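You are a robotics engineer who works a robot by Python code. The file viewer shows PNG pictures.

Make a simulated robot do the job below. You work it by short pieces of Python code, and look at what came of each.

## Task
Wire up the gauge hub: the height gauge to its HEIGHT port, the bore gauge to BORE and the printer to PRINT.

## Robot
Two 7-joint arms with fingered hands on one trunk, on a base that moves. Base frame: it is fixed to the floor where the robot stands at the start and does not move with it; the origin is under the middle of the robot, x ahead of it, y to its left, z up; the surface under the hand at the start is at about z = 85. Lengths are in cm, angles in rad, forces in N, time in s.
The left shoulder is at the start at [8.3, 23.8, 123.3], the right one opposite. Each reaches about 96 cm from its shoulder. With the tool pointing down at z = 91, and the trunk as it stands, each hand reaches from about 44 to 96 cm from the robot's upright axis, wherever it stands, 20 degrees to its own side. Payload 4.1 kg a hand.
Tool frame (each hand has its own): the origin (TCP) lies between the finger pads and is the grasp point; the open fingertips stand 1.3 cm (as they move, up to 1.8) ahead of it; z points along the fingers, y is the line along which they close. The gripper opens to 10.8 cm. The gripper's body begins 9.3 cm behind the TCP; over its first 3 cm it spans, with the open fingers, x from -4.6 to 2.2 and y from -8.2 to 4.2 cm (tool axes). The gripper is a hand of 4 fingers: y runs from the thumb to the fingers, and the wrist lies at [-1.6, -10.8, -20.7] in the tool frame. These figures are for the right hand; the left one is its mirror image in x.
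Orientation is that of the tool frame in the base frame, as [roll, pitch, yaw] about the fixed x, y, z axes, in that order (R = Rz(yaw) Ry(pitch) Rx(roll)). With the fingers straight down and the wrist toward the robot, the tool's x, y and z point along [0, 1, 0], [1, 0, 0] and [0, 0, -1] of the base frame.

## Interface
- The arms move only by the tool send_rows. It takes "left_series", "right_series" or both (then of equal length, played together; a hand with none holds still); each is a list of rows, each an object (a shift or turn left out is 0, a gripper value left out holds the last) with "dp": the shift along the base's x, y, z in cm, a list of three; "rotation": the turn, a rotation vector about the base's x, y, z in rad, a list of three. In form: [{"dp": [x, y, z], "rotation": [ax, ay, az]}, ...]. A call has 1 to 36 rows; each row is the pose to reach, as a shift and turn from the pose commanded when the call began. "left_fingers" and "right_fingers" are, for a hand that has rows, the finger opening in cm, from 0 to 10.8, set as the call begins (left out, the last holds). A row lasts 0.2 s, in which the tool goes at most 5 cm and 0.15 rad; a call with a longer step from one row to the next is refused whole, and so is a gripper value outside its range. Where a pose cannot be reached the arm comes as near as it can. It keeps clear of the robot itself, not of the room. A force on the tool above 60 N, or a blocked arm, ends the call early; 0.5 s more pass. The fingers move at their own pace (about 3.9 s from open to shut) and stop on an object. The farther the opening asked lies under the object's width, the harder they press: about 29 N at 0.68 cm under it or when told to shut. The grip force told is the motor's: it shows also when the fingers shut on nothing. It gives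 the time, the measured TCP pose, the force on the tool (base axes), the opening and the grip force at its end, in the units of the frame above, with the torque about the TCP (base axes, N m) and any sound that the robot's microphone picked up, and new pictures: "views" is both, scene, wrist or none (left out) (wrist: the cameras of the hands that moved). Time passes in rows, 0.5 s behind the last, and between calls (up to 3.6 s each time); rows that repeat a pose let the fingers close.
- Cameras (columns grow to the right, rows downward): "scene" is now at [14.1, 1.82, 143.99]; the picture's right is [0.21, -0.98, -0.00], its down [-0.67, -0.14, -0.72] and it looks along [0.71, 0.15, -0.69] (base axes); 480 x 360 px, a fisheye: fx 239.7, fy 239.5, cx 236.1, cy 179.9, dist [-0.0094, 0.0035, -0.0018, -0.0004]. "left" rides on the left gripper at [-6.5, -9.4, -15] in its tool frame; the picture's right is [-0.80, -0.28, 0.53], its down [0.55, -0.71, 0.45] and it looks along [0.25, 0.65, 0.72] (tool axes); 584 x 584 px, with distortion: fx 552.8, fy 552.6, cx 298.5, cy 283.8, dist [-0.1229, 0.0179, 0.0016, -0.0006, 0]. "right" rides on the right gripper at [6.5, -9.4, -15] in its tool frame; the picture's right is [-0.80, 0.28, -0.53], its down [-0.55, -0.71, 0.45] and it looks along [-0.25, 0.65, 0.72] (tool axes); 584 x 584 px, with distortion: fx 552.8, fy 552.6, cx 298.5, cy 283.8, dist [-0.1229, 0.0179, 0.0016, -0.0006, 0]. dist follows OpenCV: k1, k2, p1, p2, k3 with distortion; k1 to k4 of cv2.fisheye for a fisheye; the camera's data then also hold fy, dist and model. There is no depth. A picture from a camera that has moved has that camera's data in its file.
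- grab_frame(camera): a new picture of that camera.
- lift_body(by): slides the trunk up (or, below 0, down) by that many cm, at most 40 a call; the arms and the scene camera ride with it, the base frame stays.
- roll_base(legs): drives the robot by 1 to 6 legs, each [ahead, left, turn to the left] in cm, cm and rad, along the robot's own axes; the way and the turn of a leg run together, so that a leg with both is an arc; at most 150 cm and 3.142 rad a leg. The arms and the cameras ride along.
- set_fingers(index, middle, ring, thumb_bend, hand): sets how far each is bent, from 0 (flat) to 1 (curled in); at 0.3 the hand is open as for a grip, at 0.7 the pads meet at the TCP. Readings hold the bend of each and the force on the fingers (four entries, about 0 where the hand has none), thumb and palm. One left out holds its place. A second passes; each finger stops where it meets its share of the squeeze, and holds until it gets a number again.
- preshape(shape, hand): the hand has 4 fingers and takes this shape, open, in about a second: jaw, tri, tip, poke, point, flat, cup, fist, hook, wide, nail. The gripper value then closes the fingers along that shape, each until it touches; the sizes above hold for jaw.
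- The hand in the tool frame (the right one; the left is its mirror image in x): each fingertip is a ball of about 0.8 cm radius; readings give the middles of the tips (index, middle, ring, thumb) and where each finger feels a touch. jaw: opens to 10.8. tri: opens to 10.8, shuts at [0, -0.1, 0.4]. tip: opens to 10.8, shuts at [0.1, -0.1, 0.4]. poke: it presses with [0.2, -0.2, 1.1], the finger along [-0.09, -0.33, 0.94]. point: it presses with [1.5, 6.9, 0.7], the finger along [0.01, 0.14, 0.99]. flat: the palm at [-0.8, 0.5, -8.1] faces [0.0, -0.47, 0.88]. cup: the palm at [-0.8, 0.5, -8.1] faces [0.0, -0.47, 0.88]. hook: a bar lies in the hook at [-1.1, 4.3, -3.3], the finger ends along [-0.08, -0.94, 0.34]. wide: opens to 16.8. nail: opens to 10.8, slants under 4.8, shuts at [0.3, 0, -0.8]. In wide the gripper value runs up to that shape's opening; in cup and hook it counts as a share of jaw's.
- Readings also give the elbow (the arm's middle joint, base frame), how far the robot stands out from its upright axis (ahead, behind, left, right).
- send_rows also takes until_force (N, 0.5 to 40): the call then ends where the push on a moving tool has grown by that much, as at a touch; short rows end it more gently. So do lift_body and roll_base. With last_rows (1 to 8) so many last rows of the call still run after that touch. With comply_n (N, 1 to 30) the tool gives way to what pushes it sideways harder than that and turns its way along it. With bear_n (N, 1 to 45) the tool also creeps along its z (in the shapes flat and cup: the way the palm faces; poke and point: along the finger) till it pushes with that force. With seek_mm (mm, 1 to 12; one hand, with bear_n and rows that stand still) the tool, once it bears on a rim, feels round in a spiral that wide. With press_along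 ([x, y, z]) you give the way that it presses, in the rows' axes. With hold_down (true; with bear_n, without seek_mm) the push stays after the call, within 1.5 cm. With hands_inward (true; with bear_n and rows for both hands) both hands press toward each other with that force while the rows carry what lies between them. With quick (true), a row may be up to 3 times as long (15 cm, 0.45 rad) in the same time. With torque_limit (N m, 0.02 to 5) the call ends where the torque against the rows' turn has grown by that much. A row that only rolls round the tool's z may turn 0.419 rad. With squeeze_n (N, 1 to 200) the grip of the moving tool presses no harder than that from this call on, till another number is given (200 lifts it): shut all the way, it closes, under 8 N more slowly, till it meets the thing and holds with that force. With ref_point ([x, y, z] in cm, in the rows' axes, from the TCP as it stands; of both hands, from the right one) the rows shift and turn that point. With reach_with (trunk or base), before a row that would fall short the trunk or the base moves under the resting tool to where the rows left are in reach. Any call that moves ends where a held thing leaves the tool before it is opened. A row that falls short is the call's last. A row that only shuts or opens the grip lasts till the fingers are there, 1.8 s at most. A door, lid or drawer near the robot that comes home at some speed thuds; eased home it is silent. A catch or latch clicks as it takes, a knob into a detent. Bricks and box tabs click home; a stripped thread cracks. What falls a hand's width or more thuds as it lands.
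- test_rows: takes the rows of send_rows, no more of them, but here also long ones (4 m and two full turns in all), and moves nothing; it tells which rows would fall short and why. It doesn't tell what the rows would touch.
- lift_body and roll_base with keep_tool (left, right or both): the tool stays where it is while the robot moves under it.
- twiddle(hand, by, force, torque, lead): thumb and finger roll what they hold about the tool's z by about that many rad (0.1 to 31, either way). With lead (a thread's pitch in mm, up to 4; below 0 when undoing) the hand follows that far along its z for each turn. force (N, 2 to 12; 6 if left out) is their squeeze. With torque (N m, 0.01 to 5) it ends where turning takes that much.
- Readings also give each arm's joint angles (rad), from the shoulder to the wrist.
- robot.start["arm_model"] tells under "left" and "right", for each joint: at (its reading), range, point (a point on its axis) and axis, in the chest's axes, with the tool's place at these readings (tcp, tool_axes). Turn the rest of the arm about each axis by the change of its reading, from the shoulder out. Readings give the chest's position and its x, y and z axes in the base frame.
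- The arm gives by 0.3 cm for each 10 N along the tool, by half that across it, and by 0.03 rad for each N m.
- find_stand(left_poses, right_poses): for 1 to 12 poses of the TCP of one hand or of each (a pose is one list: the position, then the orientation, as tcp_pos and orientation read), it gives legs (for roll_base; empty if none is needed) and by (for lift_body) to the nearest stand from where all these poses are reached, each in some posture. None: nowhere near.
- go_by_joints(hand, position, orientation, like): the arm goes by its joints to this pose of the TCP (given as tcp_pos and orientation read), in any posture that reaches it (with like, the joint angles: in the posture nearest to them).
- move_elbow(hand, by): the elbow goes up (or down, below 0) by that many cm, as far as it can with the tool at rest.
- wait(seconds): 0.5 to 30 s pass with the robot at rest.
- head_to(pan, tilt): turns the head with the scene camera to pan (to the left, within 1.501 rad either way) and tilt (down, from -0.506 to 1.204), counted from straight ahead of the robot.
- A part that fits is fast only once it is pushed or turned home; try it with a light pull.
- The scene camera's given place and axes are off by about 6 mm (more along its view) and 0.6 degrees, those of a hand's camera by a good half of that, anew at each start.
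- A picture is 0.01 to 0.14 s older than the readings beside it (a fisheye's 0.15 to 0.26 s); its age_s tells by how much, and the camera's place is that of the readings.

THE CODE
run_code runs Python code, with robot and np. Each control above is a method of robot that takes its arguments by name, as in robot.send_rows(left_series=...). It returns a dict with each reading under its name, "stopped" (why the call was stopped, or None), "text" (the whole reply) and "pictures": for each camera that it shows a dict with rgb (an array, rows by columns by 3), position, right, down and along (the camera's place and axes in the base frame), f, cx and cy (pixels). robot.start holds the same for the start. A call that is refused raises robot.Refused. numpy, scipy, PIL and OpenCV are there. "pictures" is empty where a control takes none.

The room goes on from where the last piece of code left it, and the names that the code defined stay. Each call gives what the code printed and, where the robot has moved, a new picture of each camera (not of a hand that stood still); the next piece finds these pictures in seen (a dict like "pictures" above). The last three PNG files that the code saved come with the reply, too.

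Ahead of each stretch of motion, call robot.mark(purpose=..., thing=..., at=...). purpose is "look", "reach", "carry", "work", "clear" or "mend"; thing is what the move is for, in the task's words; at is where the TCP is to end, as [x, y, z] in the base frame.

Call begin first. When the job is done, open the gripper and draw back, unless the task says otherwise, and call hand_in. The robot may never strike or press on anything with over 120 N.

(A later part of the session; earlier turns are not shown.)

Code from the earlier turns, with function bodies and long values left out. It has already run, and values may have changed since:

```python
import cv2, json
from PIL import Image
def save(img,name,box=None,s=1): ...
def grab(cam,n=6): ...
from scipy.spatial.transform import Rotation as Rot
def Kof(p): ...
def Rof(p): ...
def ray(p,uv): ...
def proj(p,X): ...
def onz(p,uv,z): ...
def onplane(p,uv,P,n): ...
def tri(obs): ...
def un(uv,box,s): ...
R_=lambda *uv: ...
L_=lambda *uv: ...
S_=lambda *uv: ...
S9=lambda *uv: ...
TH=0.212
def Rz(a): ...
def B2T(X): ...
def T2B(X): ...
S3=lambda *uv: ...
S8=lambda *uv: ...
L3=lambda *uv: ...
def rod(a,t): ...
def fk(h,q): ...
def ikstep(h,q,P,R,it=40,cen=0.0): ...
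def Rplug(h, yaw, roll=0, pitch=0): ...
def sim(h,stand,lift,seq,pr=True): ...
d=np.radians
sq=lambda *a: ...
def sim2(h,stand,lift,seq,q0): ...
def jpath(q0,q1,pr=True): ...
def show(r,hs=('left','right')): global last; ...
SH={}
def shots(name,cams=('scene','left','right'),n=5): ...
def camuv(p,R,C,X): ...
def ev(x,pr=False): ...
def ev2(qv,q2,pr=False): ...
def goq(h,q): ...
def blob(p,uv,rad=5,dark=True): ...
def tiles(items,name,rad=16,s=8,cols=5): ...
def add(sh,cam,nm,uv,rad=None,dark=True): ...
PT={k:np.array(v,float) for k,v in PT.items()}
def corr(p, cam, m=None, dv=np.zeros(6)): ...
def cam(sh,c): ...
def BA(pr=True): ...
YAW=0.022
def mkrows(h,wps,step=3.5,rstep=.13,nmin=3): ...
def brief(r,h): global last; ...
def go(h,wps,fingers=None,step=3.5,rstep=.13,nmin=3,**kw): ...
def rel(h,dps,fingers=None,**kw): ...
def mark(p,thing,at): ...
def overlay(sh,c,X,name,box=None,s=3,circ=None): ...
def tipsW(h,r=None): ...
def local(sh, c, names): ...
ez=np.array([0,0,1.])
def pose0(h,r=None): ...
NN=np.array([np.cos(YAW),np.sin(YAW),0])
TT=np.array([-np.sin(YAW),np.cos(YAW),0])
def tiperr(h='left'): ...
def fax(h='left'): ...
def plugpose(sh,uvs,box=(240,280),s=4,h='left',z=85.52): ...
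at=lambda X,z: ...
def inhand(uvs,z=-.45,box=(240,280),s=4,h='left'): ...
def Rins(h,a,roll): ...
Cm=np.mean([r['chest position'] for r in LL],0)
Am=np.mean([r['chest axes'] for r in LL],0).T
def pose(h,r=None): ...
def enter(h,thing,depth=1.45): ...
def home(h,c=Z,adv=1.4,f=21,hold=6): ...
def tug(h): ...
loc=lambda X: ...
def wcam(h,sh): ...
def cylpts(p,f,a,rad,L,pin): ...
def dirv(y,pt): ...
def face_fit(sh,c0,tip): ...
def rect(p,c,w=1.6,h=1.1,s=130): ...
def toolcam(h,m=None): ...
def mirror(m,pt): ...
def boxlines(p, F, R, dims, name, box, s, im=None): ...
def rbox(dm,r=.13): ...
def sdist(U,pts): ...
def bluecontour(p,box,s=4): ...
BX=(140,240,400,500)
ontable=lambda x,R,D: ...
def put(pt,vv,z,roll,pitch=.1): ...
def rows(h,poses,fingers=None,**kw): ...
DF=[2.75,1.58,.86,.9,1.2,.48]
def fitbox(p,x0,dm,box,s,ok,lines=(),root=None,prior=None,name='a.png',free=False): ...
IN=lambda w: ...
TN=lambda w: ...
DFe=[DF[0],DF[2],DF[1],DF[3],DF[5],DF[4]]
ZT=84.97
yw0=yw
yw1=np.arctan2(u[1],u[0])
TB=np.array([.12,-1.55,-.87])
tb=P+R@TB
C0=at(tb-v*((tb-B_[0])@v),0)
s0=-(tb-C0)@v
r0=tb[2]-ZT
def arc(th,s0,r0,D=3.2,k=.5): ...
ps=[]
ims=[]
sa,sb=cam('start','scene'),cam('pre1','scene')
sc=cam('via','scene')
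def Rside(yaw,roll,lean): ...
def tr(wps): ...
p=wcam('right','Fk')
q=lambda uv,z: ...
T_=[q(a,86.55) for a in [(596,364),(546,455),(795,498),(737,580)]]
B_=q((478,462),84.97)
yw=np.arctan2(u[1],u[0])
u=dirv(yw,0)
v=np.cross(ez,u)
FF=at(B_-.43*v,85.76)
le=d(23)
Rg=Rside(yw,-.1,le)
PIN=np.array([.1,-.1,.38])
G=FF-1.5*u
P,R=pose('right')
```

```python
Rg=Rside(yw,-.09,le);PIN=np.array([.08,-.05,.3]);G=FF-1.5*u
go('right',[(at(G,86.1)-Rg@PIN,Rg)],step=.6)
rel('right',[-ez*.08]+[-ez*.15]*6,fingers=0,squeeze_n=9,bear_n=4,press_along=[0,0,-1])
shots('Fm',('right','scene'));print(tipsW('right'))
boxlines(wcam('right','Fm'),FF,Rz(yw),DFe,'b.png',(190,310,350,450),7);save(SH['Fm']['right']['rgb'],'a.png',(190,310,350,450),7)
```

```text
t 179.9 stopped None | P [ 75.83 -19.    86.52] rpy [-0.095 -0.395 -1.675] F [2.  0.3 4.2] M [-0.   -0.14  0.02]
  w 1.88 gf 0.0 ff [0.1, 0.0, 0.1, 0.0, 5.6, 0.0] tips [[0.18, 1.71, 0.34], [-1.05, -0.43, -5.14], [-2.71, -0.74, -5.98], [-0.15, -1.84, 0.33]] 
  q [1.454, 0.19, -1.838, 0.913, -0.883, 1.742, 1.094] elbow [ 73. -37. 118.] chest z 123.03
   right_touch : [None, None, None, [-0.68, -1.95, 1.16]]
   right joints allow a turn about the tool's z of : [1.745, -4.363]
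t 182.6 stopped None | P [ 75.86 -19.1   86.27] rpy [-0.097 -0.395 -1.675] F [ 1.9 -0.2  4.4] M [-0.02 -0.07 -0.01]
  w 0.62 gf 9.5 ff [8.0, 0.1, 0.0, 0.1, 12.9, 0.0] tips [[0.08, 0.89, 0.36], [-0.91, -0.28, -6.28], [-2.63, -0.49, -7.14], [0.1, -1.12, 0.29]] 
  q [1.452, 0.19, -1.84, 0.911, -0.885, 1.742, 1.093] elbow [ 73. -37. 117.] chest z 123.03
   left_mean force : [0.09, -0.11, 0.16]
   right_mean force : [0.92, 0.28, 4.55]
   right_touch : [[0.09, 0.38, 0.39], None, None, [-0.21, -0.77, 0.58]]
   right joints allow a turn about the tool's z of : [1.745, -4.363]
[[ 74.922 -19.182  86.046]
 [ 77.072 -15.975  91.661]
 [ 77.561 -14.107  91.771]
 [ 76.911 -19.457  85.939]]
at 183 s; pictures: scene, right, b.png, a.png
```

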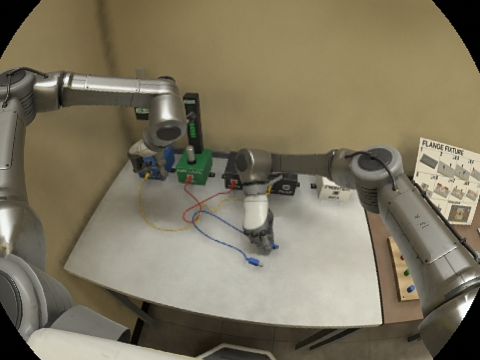

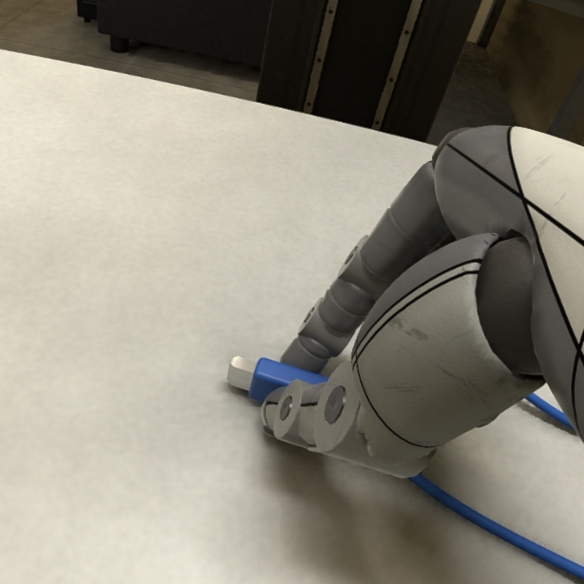

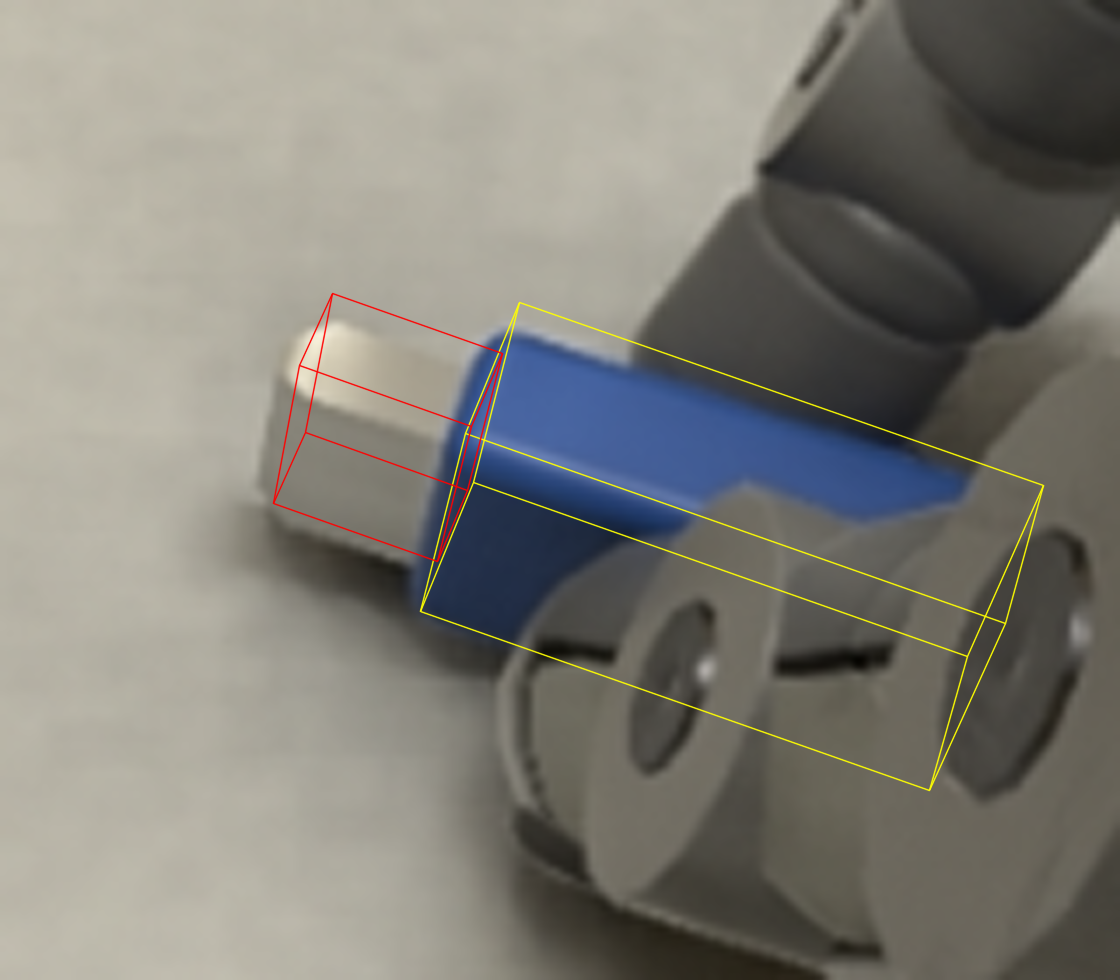

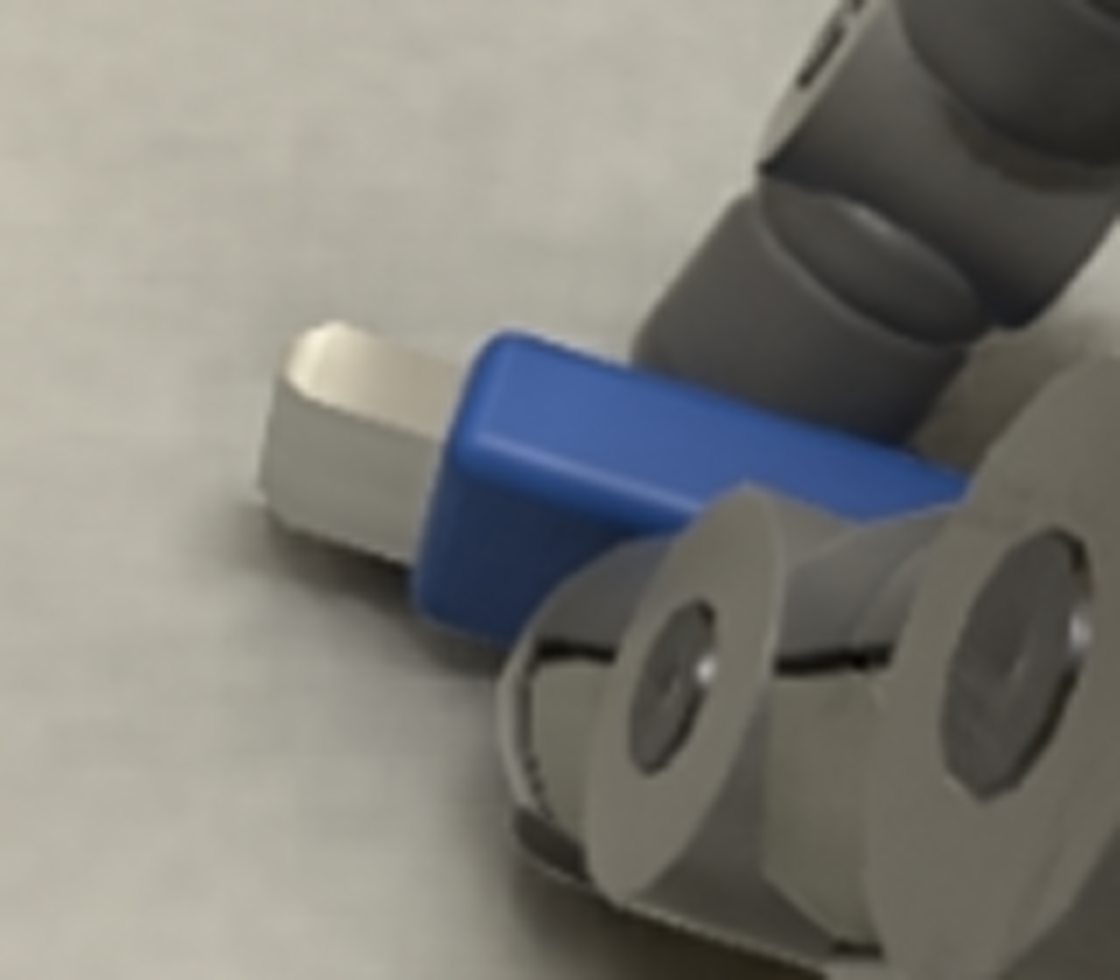

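```python
B7=(190,310,350,450)
okF=lambda x,y:(500<x<930 and y<x*.33+185) or (x<490 and y>570)
xm=fitbox(wcam('right','Fm'),[*FF,0,0,yw],DFe,B7,7,okF,lines=[((1,1,1),[(335,411),(438,443)]),((1,-1,1),[(300,533),(405,566)]),((-1,1,1),[(375,335),(465,365)])],
  prior=lambda x,R,D:ontable(x,R,D)+[x[4]*30,x[3]*10]+list(proj(wcam('right','Fm'),x[:3]+R@[-.04,.39,-.75])[0]-un((413,612),B7,7)),free=True)
P,R=pose('right');FT=(xm[:3]-P)@R;RT=R.T@Rot.from_euler('xyz',xm[3:6]).as_matrix();print(FT,RT)
RX=lambda a:Rot.from_rotvec([a,0,0]).as_matrix()
port=PT['PRINT'].copy();Rg=Rz(YAW)@RX(np.pi/2)@RT.T;TIP=FT+RT[:,0]*.9
mark('carry','printer cable plug to the PRINT port',port-.8*NN-Rg@TIP)
rel('right',[ez*.4,ez*1.1,ez*1.9,ez*2.7],squeeze_n=14)
assert last['right_grip_width']>.2
go('right',[([80,-21,91],Rside(-1.1,.25,le)),([85,-23,91.5],Rside(-.45,.85,le)),(port-4.5*NN-Rg@TIP+ez*1.5,Rg)],step=2,rstep=.12)
shots('Fn',('right','scene'));save(SH['Fn']['right']['rgb'],'b.png',B7,7)
```

```text
[ 75.25  -20.84   85.09    0.026   0.     -1.595  31.756   1.864   0.197   0.515   1.126] rms 0.75 sd [  0.188   0.02    0.28    0.028   0.012   0.024 106.936   0.38    0.552   0.024   0.056]
[1.203 0.248 1.808] [[ 0.92  -0.064  0.387]
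 [-0.116 -0.987  0.115]
 [ 0.374 -0.15  -0.915]]
t 183.9 stopped None | P [ 75.79 -19.24  88.91] rpy [-0.099 -0.395 -1.672] F [-0.1  0.2 -0.3] M [ 0.03  0.08 -0.01]
  w 0.74 gf 5.8 ff [5.5, 0.0, 0.0, 0.1, 5.5, 0.1] tips [[0.04, 0.87, 0.43], [-0.91, -0.28, -6.28], [-2.63, -0.49, -7.14], [0.0, -1.23, 0.29]] 
  q [1.485, 0.223, -1.817, 0.969, -0.869, 1.754, 1.124] elbow [ 73. -38. 119.] chest z 123.02
   right_touch : [[0.06, 0.25, 0.41], None, None, [0.11, -0.63, 0.3]]
   right joints allow a turn about the tool's z of : [1.92, -4.363]
t 188.9 stopped None | P [ 89.95 -23.61  91.17] rpy [ 1.421  0.063 -0.375] F [-0.1 -0.2 -0.9] M [ 0.01  0.02 -0.01]
  w 0.52 gf 6.2 ff [7.5, 0.1, 0.0, 0.1, 7.3, 0.1] tips [[0.14, 0.77, 0.42], [-0.91, -0.28, -6.28], [-2.74, -0.47, -7.05], [0.11, -1.19, 0.31]] 
  q [1.14, 0.944, -1.55, 1.59, -1.087, 0.44, -0.796] elbow [ 64. -66. 117.] chest z 122.87
   right_touch : [[0.23, 0.28, 0.41], None, None, [0.03, -0.58, 0.31]]
   right joints allow a turn about the tool's z of : [4.014, -0.349]
at 189 s; pictures: scene, right, a.png, b.png
```

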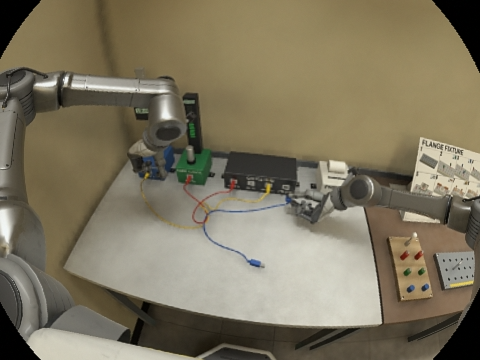

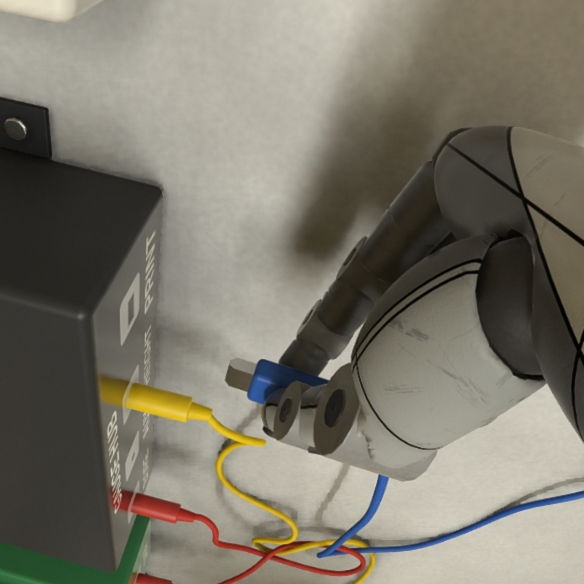

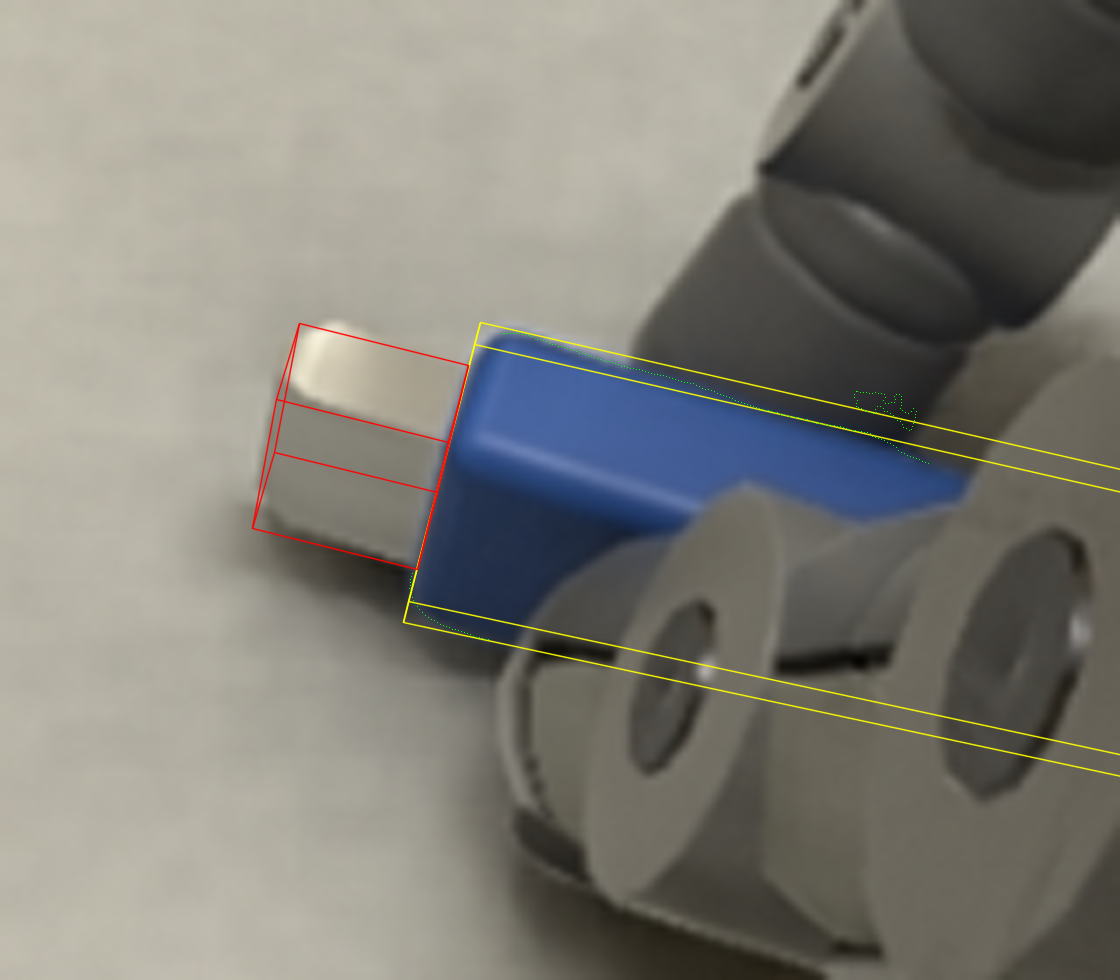

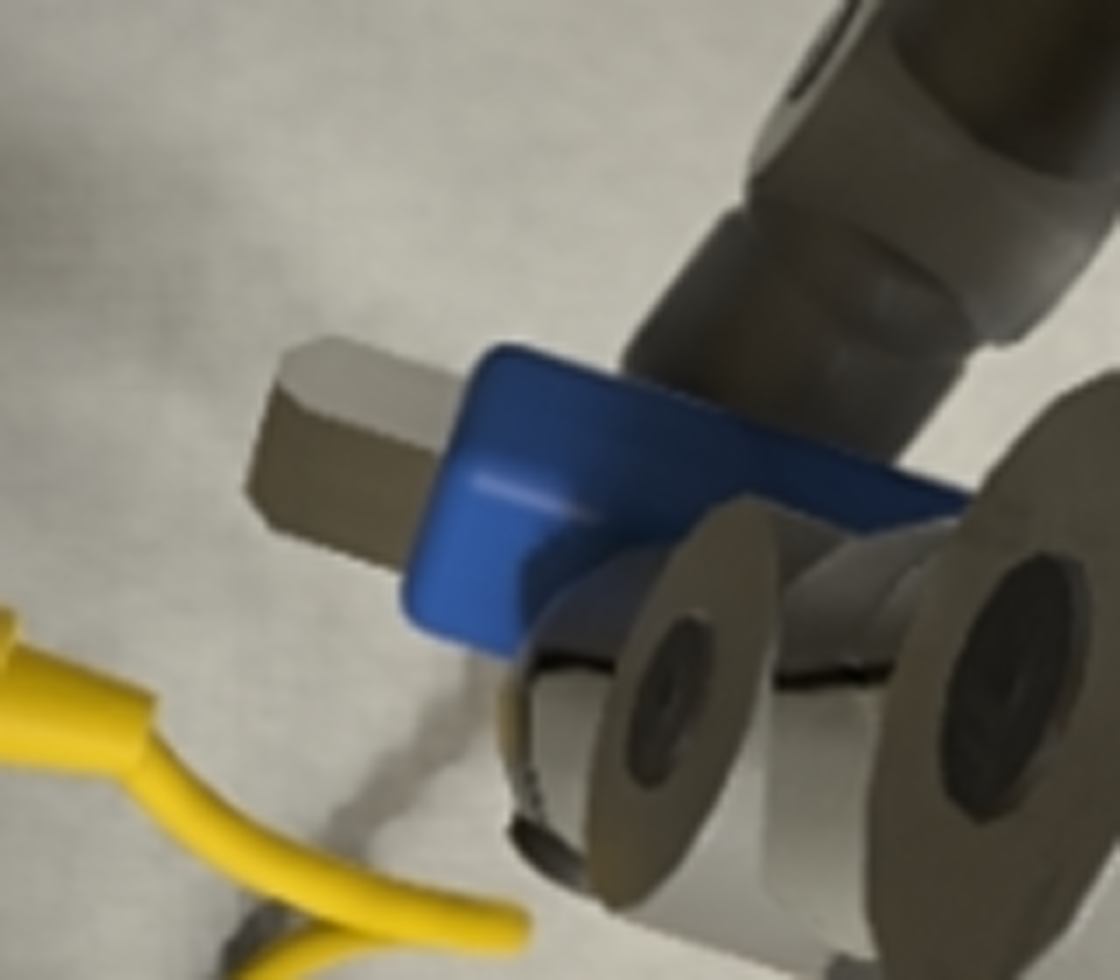

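```python
print(DF,DFe)
print(list(SH.keys())[-8:])
print(PT)
shots('Fo',('right','scene'))
save(SH['Fo']['right']['rgb'],'a.png',None,2) if False else None
```

```text
[2.75, 1.58, 0.86, 0.9, 1.2, 0.48] [2.75, 0.86, 1.58, 0.9, 0.48, 1.2]
['Fg', 'Fh', 'Fi', 'Fj', 'Fk', 'Fl', 'Fm', 'Fn']
{'HG': array([96.219, 26.237, 88.903]), 'BG': array([96.349, 10.139, 88.935]), 'BORE': array([96.611, -5.153, 88.935]), 'AUX': array([ 96.711, -10.936,  88.934]), 'HEIGHT': array([ 96.802, -16.72 ,  88.935]), 'PRINT': array([ 96.914, -22.489,  88.936]), 'PR': array([ 97.291, -39.746,  88.89 ]), 'y1c': array([78.685, 12.115, 85.552]), 'y1t': array([79.704, 14.674, 85.575]), 'y2c': array([75.046, 13.531, 85.548]), 'y2t': array([76.073, 16.09 , 85.572]), 'r1c': array([75.846, -5.61 , 85.549]), 'r2c': array([76.525, -9.437, 85.546]), 'Bc': array([ 74.569, -21.958,  86.132]), 'Ac': array([ 70.767, -23.369,  86.148])}
at 189 s; pictures: none, as the robot has not moved
```

```python
Pm,Rm=pose('right',SH['Fm']['r'])
print(Pm,FF)
yw=-1.714
Rw=Rz(yw)   # on edge dims DFe: axis, across (thin), up
v=Rw[:,1]
print('v',v,'thumb dir',-Rm[:,1])
sgn=np.sign(v@(-Rm[:,1]))
F0=np.array([75.64,-20.73,85.76])+sgn*v*.1+Rw[:,0]*.05
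FT=Rm.T@(F0-Pm);RT=Rm.T@Rw
print(FT,RT)
P,R=pose('right')
print('plug world',P+R@FT,(R@RT).round(3))
boxlines(wcam('right','Fo'),P+R@FT,R@RT,DFe,'a.png',B7,7)
boxlines(wcam('right','Fm'),F0,Rw,DFe,'b.png',B7,7)
p=cam('Fo','scene');u=proj(p,P+R@FT)[0];print(u)
bs=(int(u[0])-40,int(u[1])-35,int(u[0])+40,int(u[1])+35)
boxlines(p,P+R@FT,R@RT,DFe,'c.png',bs,12);
```

```text
[ 75.856 -19.1    86.267] [ 75.637 -20.726  85.76 ]
v [ 0.99  -0.143  0.   ] thumb dir [ 0.986 -0.14  -0.089]
[ 1.371 -0.16   1.111] [[ 0.922  0.036  0.385]
 [ 0.002 -0.996  0.089]
 [ 0.386 -0.081 -0.919]]
plug world [ 91.635 -23.065  91.074] [[ 0.993  0.117  0.023]
 [ 0.02   0.028 -0.999]
 [-0.117  0.993  0.025]]
[287.656 194.358]
at 189 s; pictures: a.png, b.png, c.png
```

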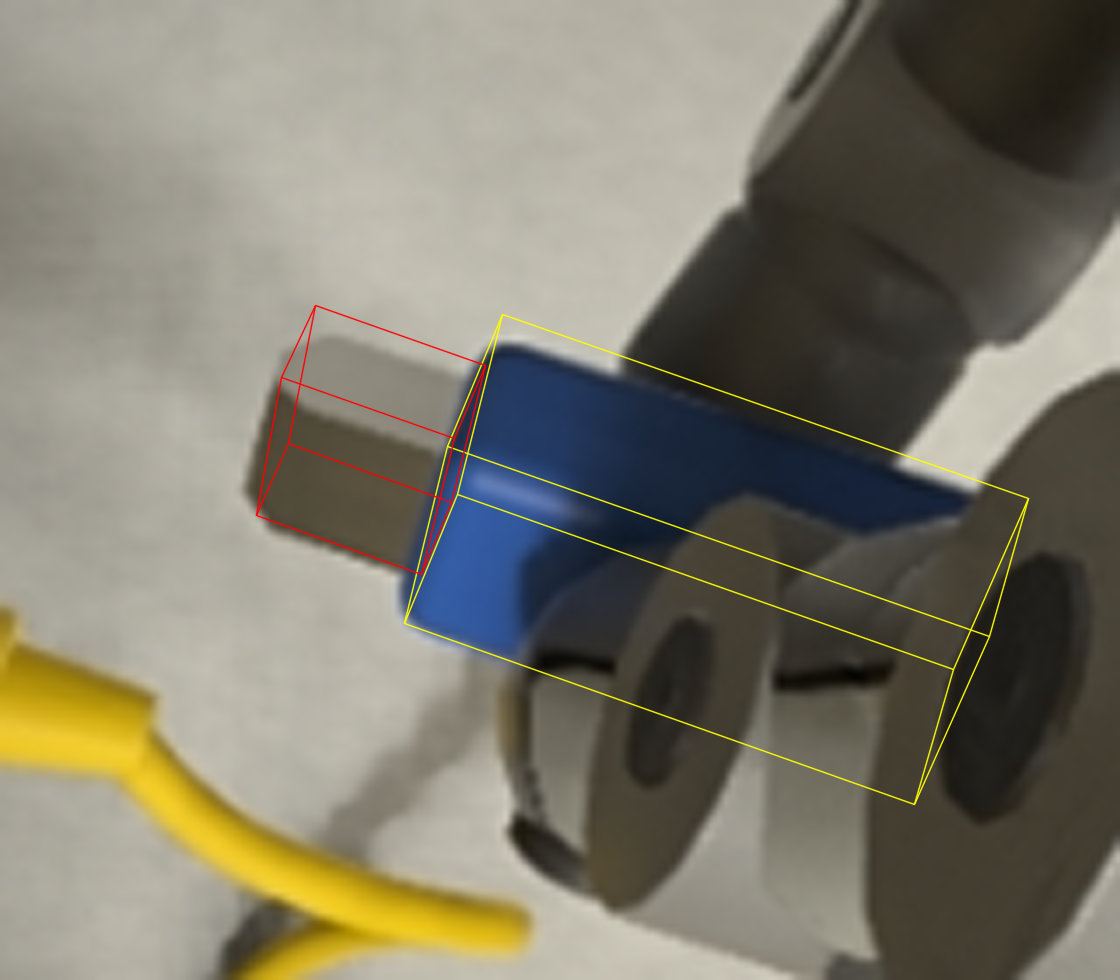

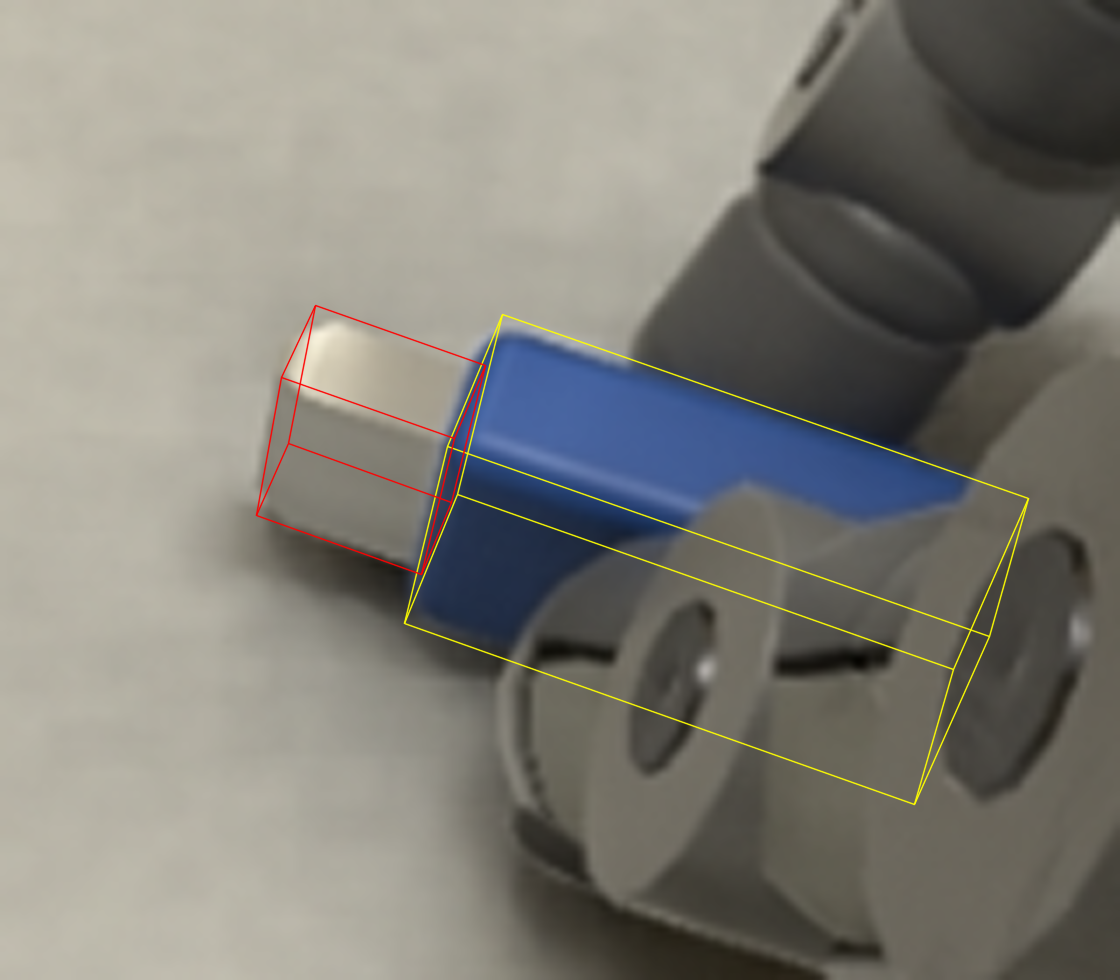

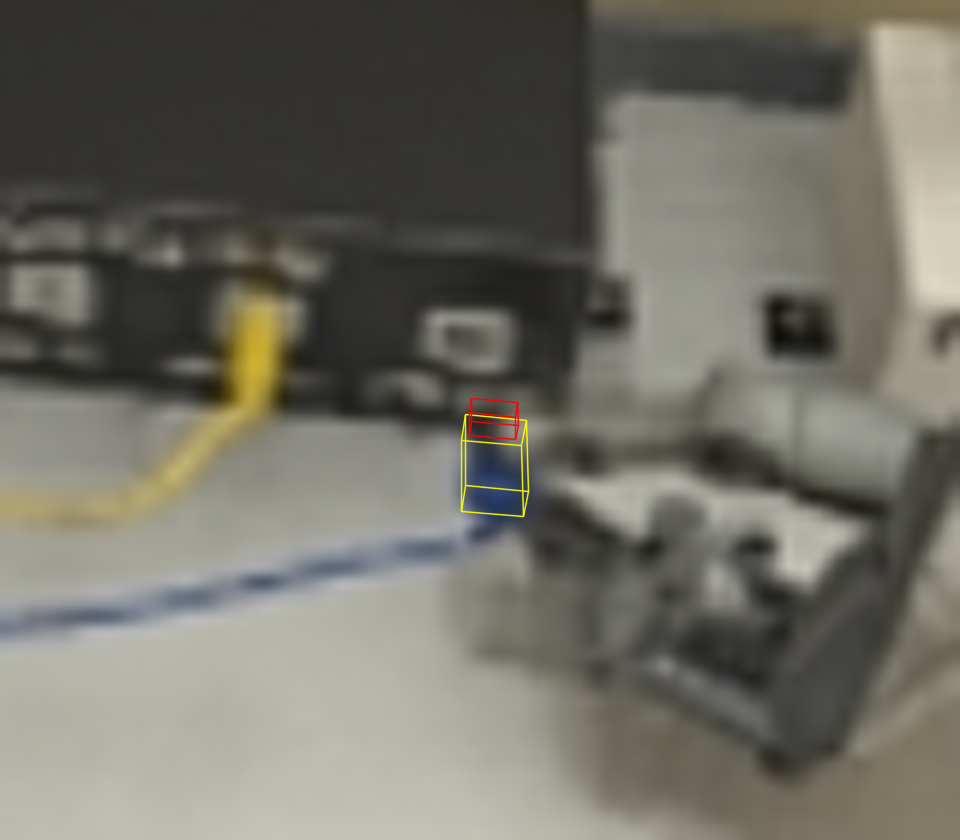

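```python
FT=FT+RT[:,1]*.04-RT[:,2]*.07+RT[:,0]*.02
P,R=pose('right')
p=wcam('right','Fo')
boxlines(p,P+R@FT,R@RT,DFe,'a.png',B7,7)
save(p['rgb'],'b.png',None,2)
port=PT['PRINT']
pts=[port+TT*a*.665+ez*b*.31 for a in(-1,1) for b in (-1,1)]
u=proj(p,port)[0];print(u,p['position'])
bp=(int(u[0])-45,int(u[1])-45,int(u[0])+45,int(u[1])+45)
Rp=Rz(YAW)@RX(np.pi/2)
boxlines(p,port,Rp,[0.001,.62,1.33,0.001,.62,1.33],'c.png',bp,10);
```

```text
[130.791 306.601] [ 91.925 -38.821 102.921]
at 189 s; pictures: a.png, b.png, c.png
```

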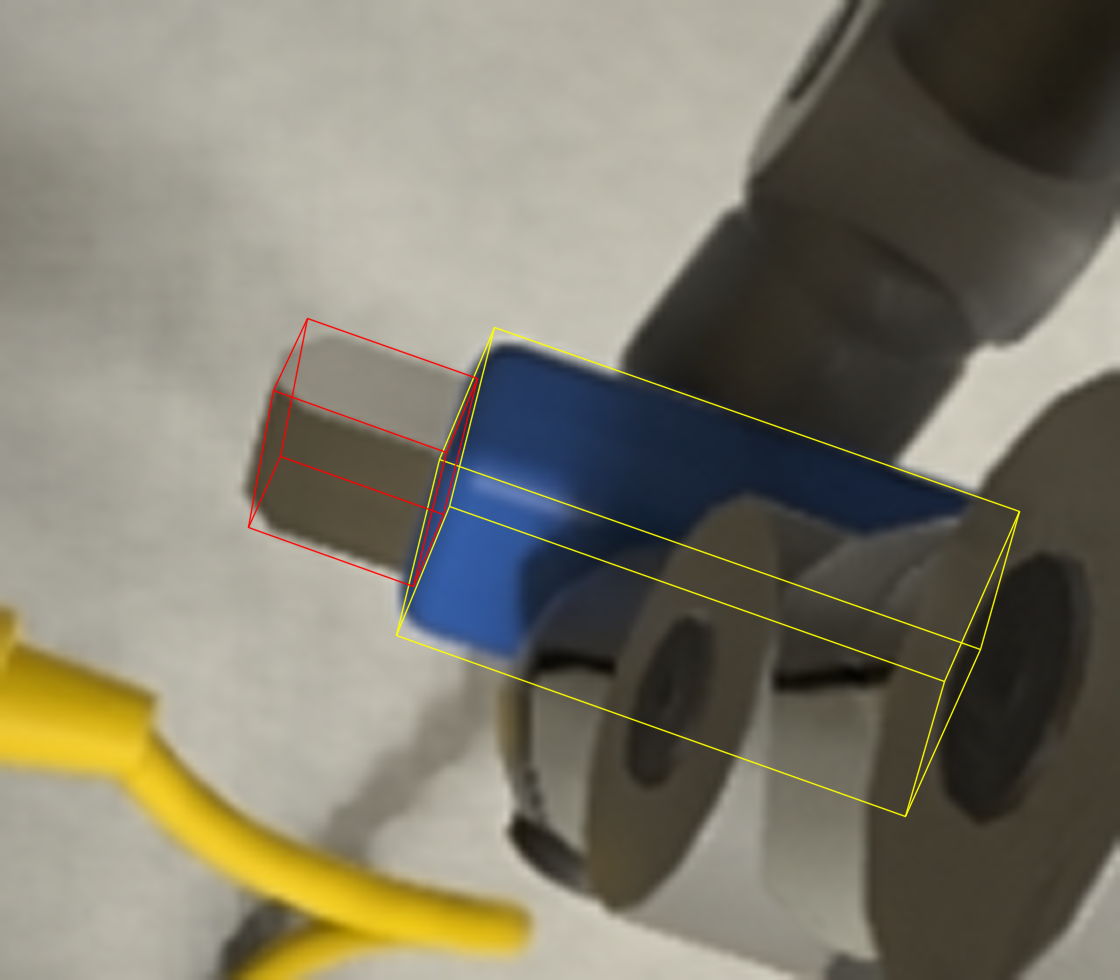

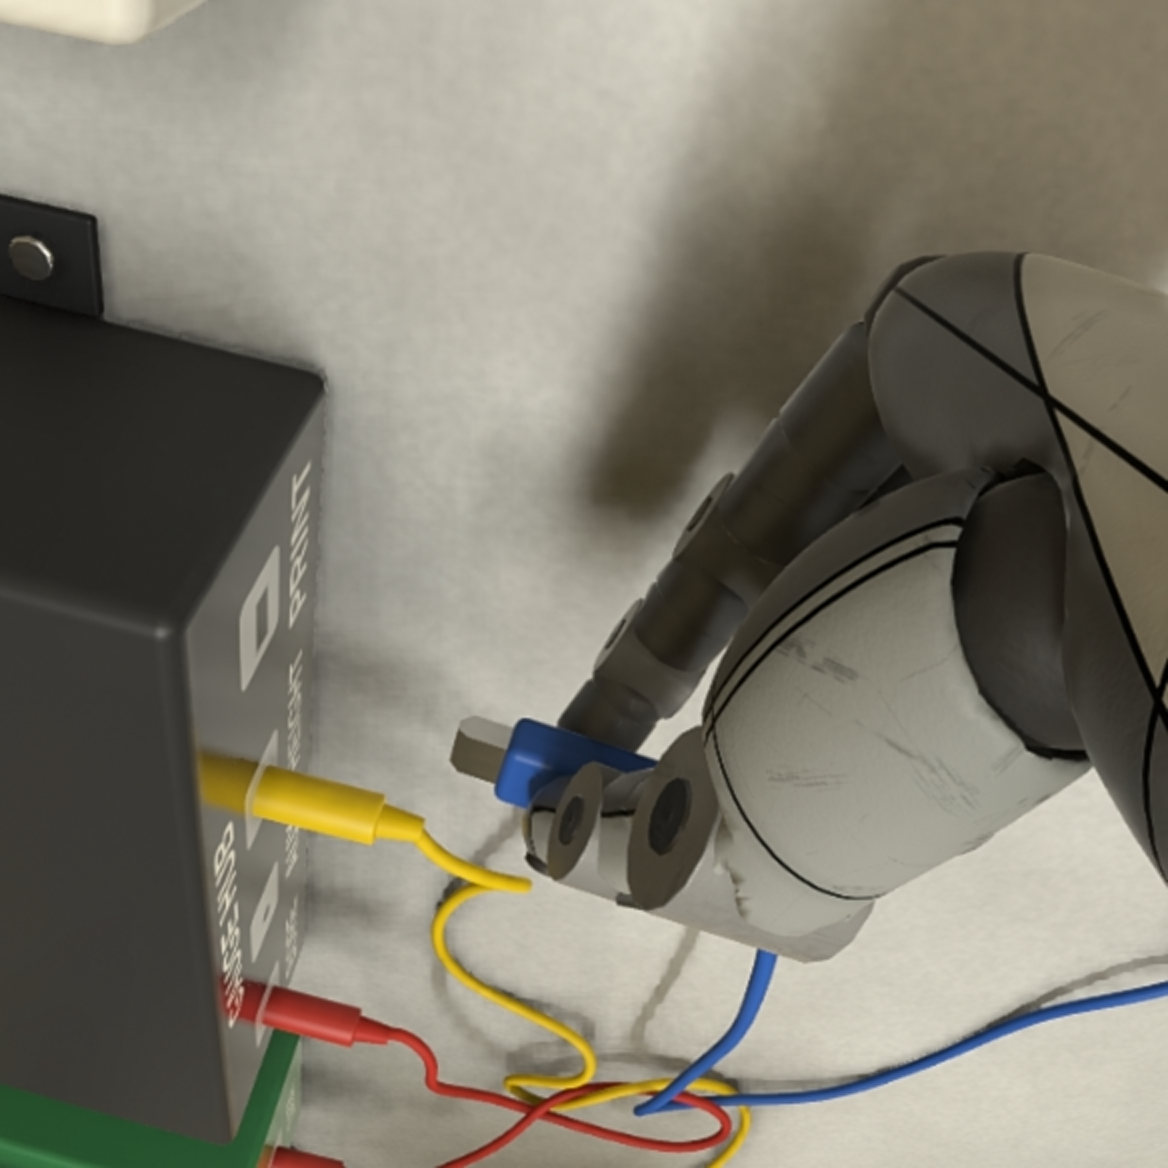

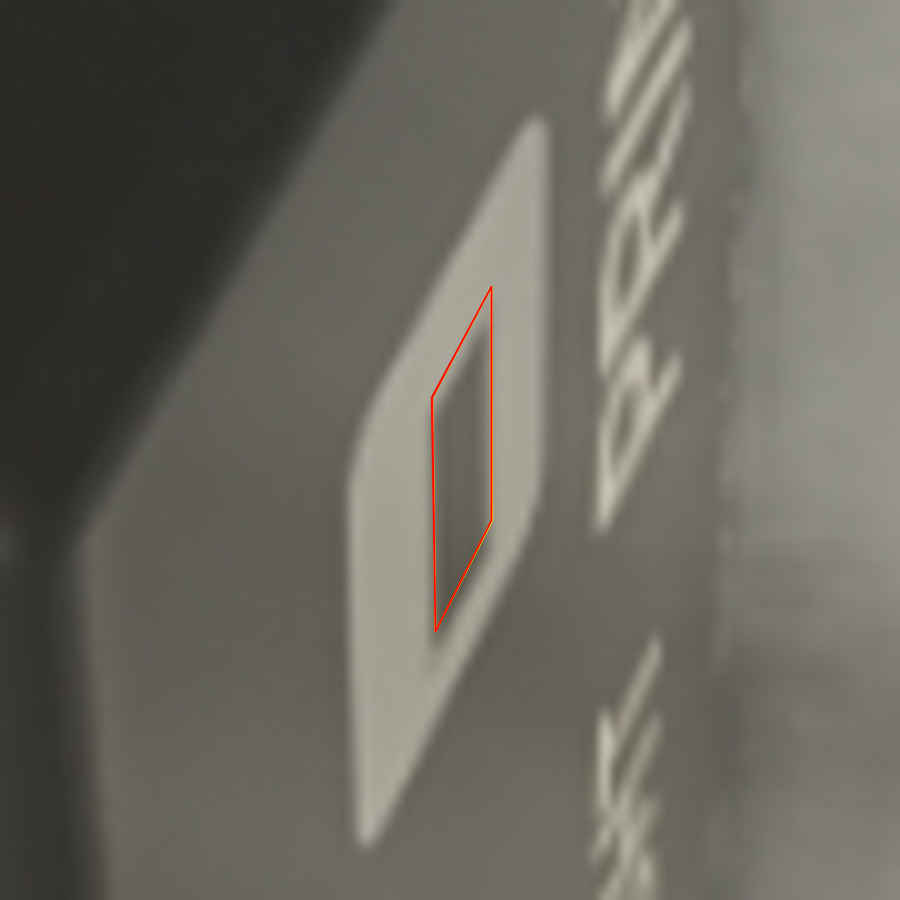

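```python
TIP=FT+RT[:,0]*.92
Rg=Rz(YAW)@RX(np.pi/2)@RT.T
port=PT['PRINT']+TT*.07
Pg=port-NN*.8-Rg@TIP
print(Pg,Rot.from_matrix(Rg@Rplug('right',0).T).as_euler('xyz'))
mark('carry','printer cable plug to the hub PRINT port',Pg)
go('right',[(Pg,Rg)],step=.5,until_force=4,fingers=0,squeeze_n=16)
tiperr('right')
shots('Fp',('right','scene'))
P,R=pose('right');p=wcam('right','Fp')
BQ=(160,290,340,450)
im=boxlines(p,P+R@FT,R@RT,DFe,'a.png',BQ,6)
boxlines(p,port,Rp,[0.001,.62,1.33,0.001,.62,1.33],'a.png',BQ,6,im)
save(p['rgb'],'b.png',BQ,6)
```

```text
[ 93.492 -23.072  88.777] [ 1.489 -0.036 -0.373]
t 191.6 stopped None | P [ 93.39 -23.28  88.66] rpy [ 1.484 -0.031 -0.368] F [-0.6  0.2  2. ] M [-0.11  0.   -0.01]
  w 0.65 gf 11.2 ff [8.8, 2.5, 0.0, 0.0, 8.7, 0.0] tips [[0.14, 0.77, 0.42], [-0.91, -0.28, -6.28], [-2.74, -0.47, -7.05], [0.11, -1.19, 0.31]] 
  q [1.03, 0.86, -1.454, 1.45, -1.066, 0.407, -0.991] elbow [ 64. -65. 113.] chest z 122.88
   right_touch : [[0.12, 0.32, 0.34], [-0.92, 3.93, -7.15], None, [0.11, -0.61, 0.28]]
   right joints allow a turn about the tool's z of : [4.887, -0.349]
tip rel. port (in, left, up): [-0.91 -0.19 -0.13]
at 192 s; pictures: scene, right, a.png, b.png
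```

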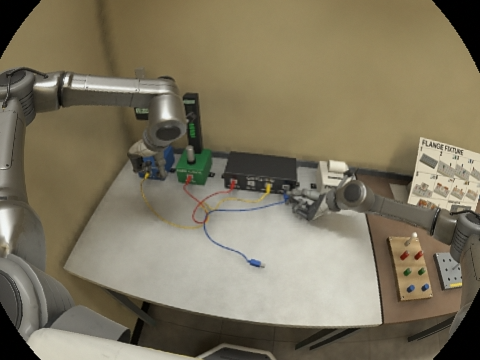

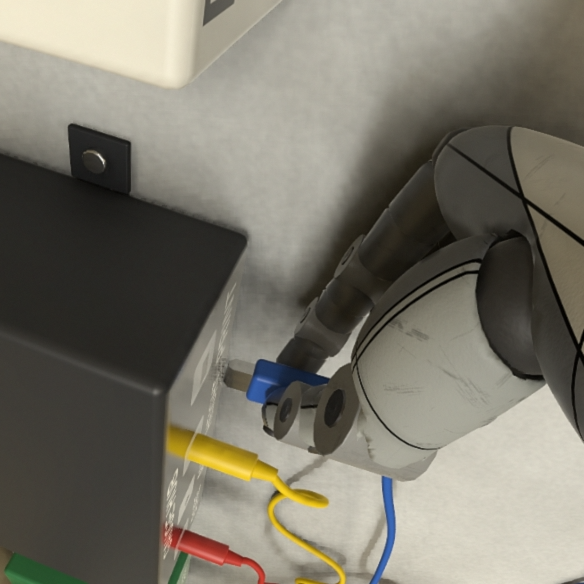

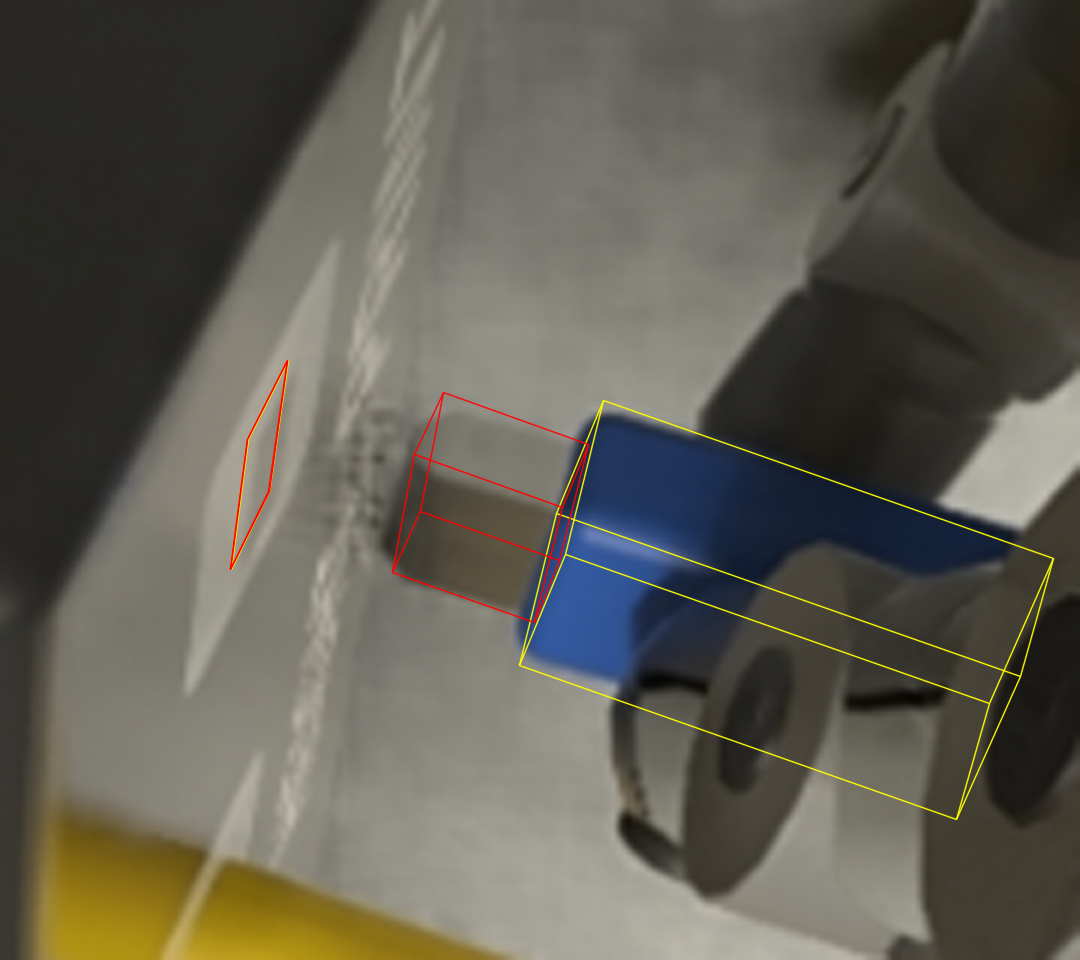

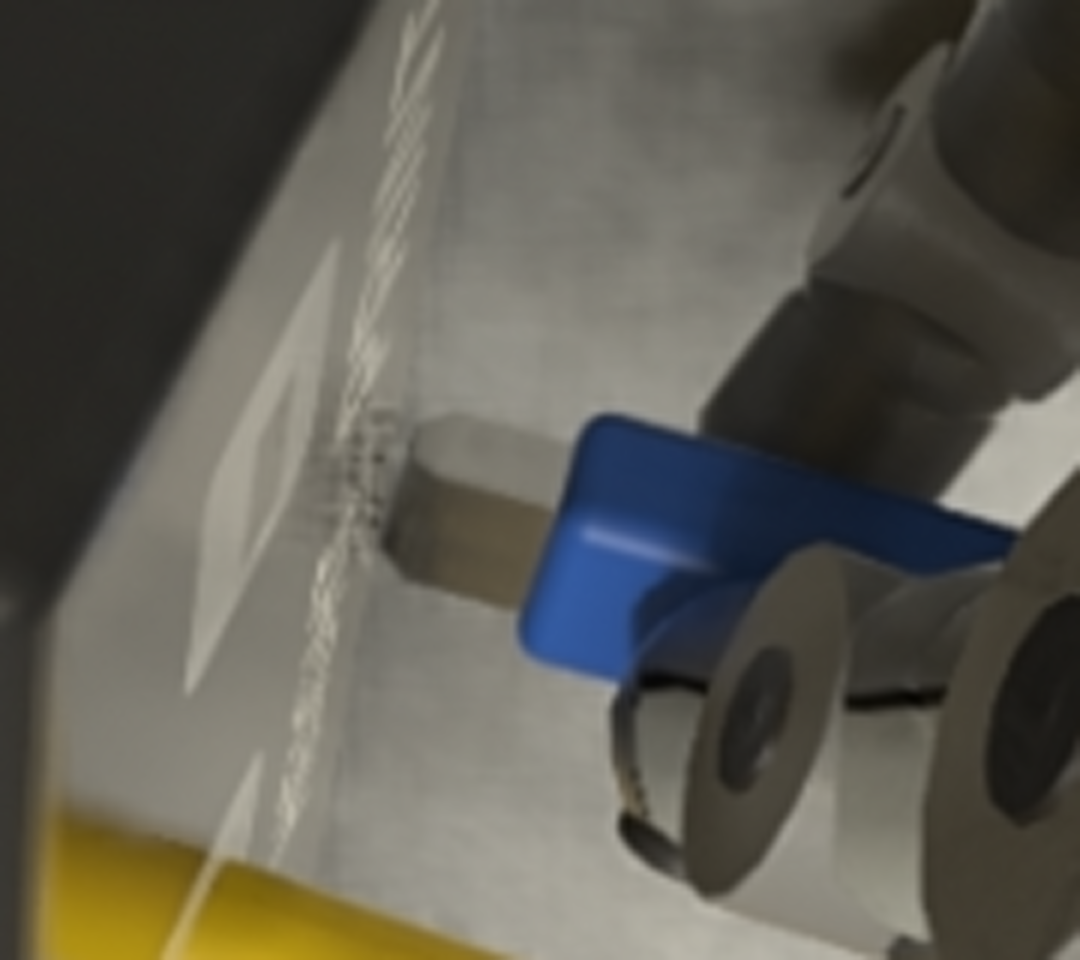

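```python
P,R=pose('right');e=tiperr('right')
c=-(e-NN*(e@NN))+ez*.04
Rn=Rot.from_rotvec(-NN*.015).as_matrix()@R
tip=P+R@TIP
mark('work','printer cable plug into the hub PRINT port',port+NN*.92-Rn@TIP)
xs=np.r_[.2,.4,np.arange(.55,1.85,.13)]
rows('right',[(tip+c+NN*x-Rn@TIP,Rn) for x in xs],until_force=4.5,fingers=0,squeeze_n=22)
tiperr('right');print(fax('right'))
def look(name):
    shots(name,('right','scene'))
    P,R=pose('right');p=wcam('right',name)
    im=boxlines(p,P+R@FT,R@RT,DD,'a.png',BQ,6)
    boxlines(p,port,Rp,DP,'a.png',BQ,6,im)
    save(p['rgb'],'b.png',BQ,6)
DD=DFe;DP=[0.001,.62,1.33,0.001,.62,1.33]
look('Fq')
```

```text
tip rel. port (in, left, up): [-0.91 -0.19 -0.13]
t 194.7 stopped stopped in row 10 (right hand): the force on the tool changed by as much as was asked; the commanded pose now lies on the row's line, as far along as the tool got | P [ 94.48 -22.91  88.77] rpy [ 1.481 -0.041 -0.371] F [-2.3  0.3 -0.5] M [-0.01  0.02  0.  ]
  w 0.49 gf 19.9 ff [18.3, 0.0, 0.0, 0.0, 18.0, 0.0] tips [[0.14, 0.77, 0.42], [-0.91, -0.28, -6.28], [-2.74, -0.47, -7.05], [0.07, -1.17, 0.16]] 
  q [1.038, 0.84, -1.447, 1.412, -1.063, 0.421, -1.004] elbow [ 64. -64. 113.] chest z 122.87
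   right_touch : [[0.25, 0.43, 0.4], None, None, [0.14, -0.43, 0.31]]
   right joints allow a turn about the tool's z of : [5.236, -0.349]
   stopped in row 10 (right hand) : the force on the tool changed by as much as was asked; the commanded pose now lies on the row's line, as far along as the tool got
tip rel. port (in, left, up): [ 0.19  0.15 -0.01]
[-2.284  0.339 -0.5  ]
at 195 s; pictures: scene, right, a.png, b.png
```

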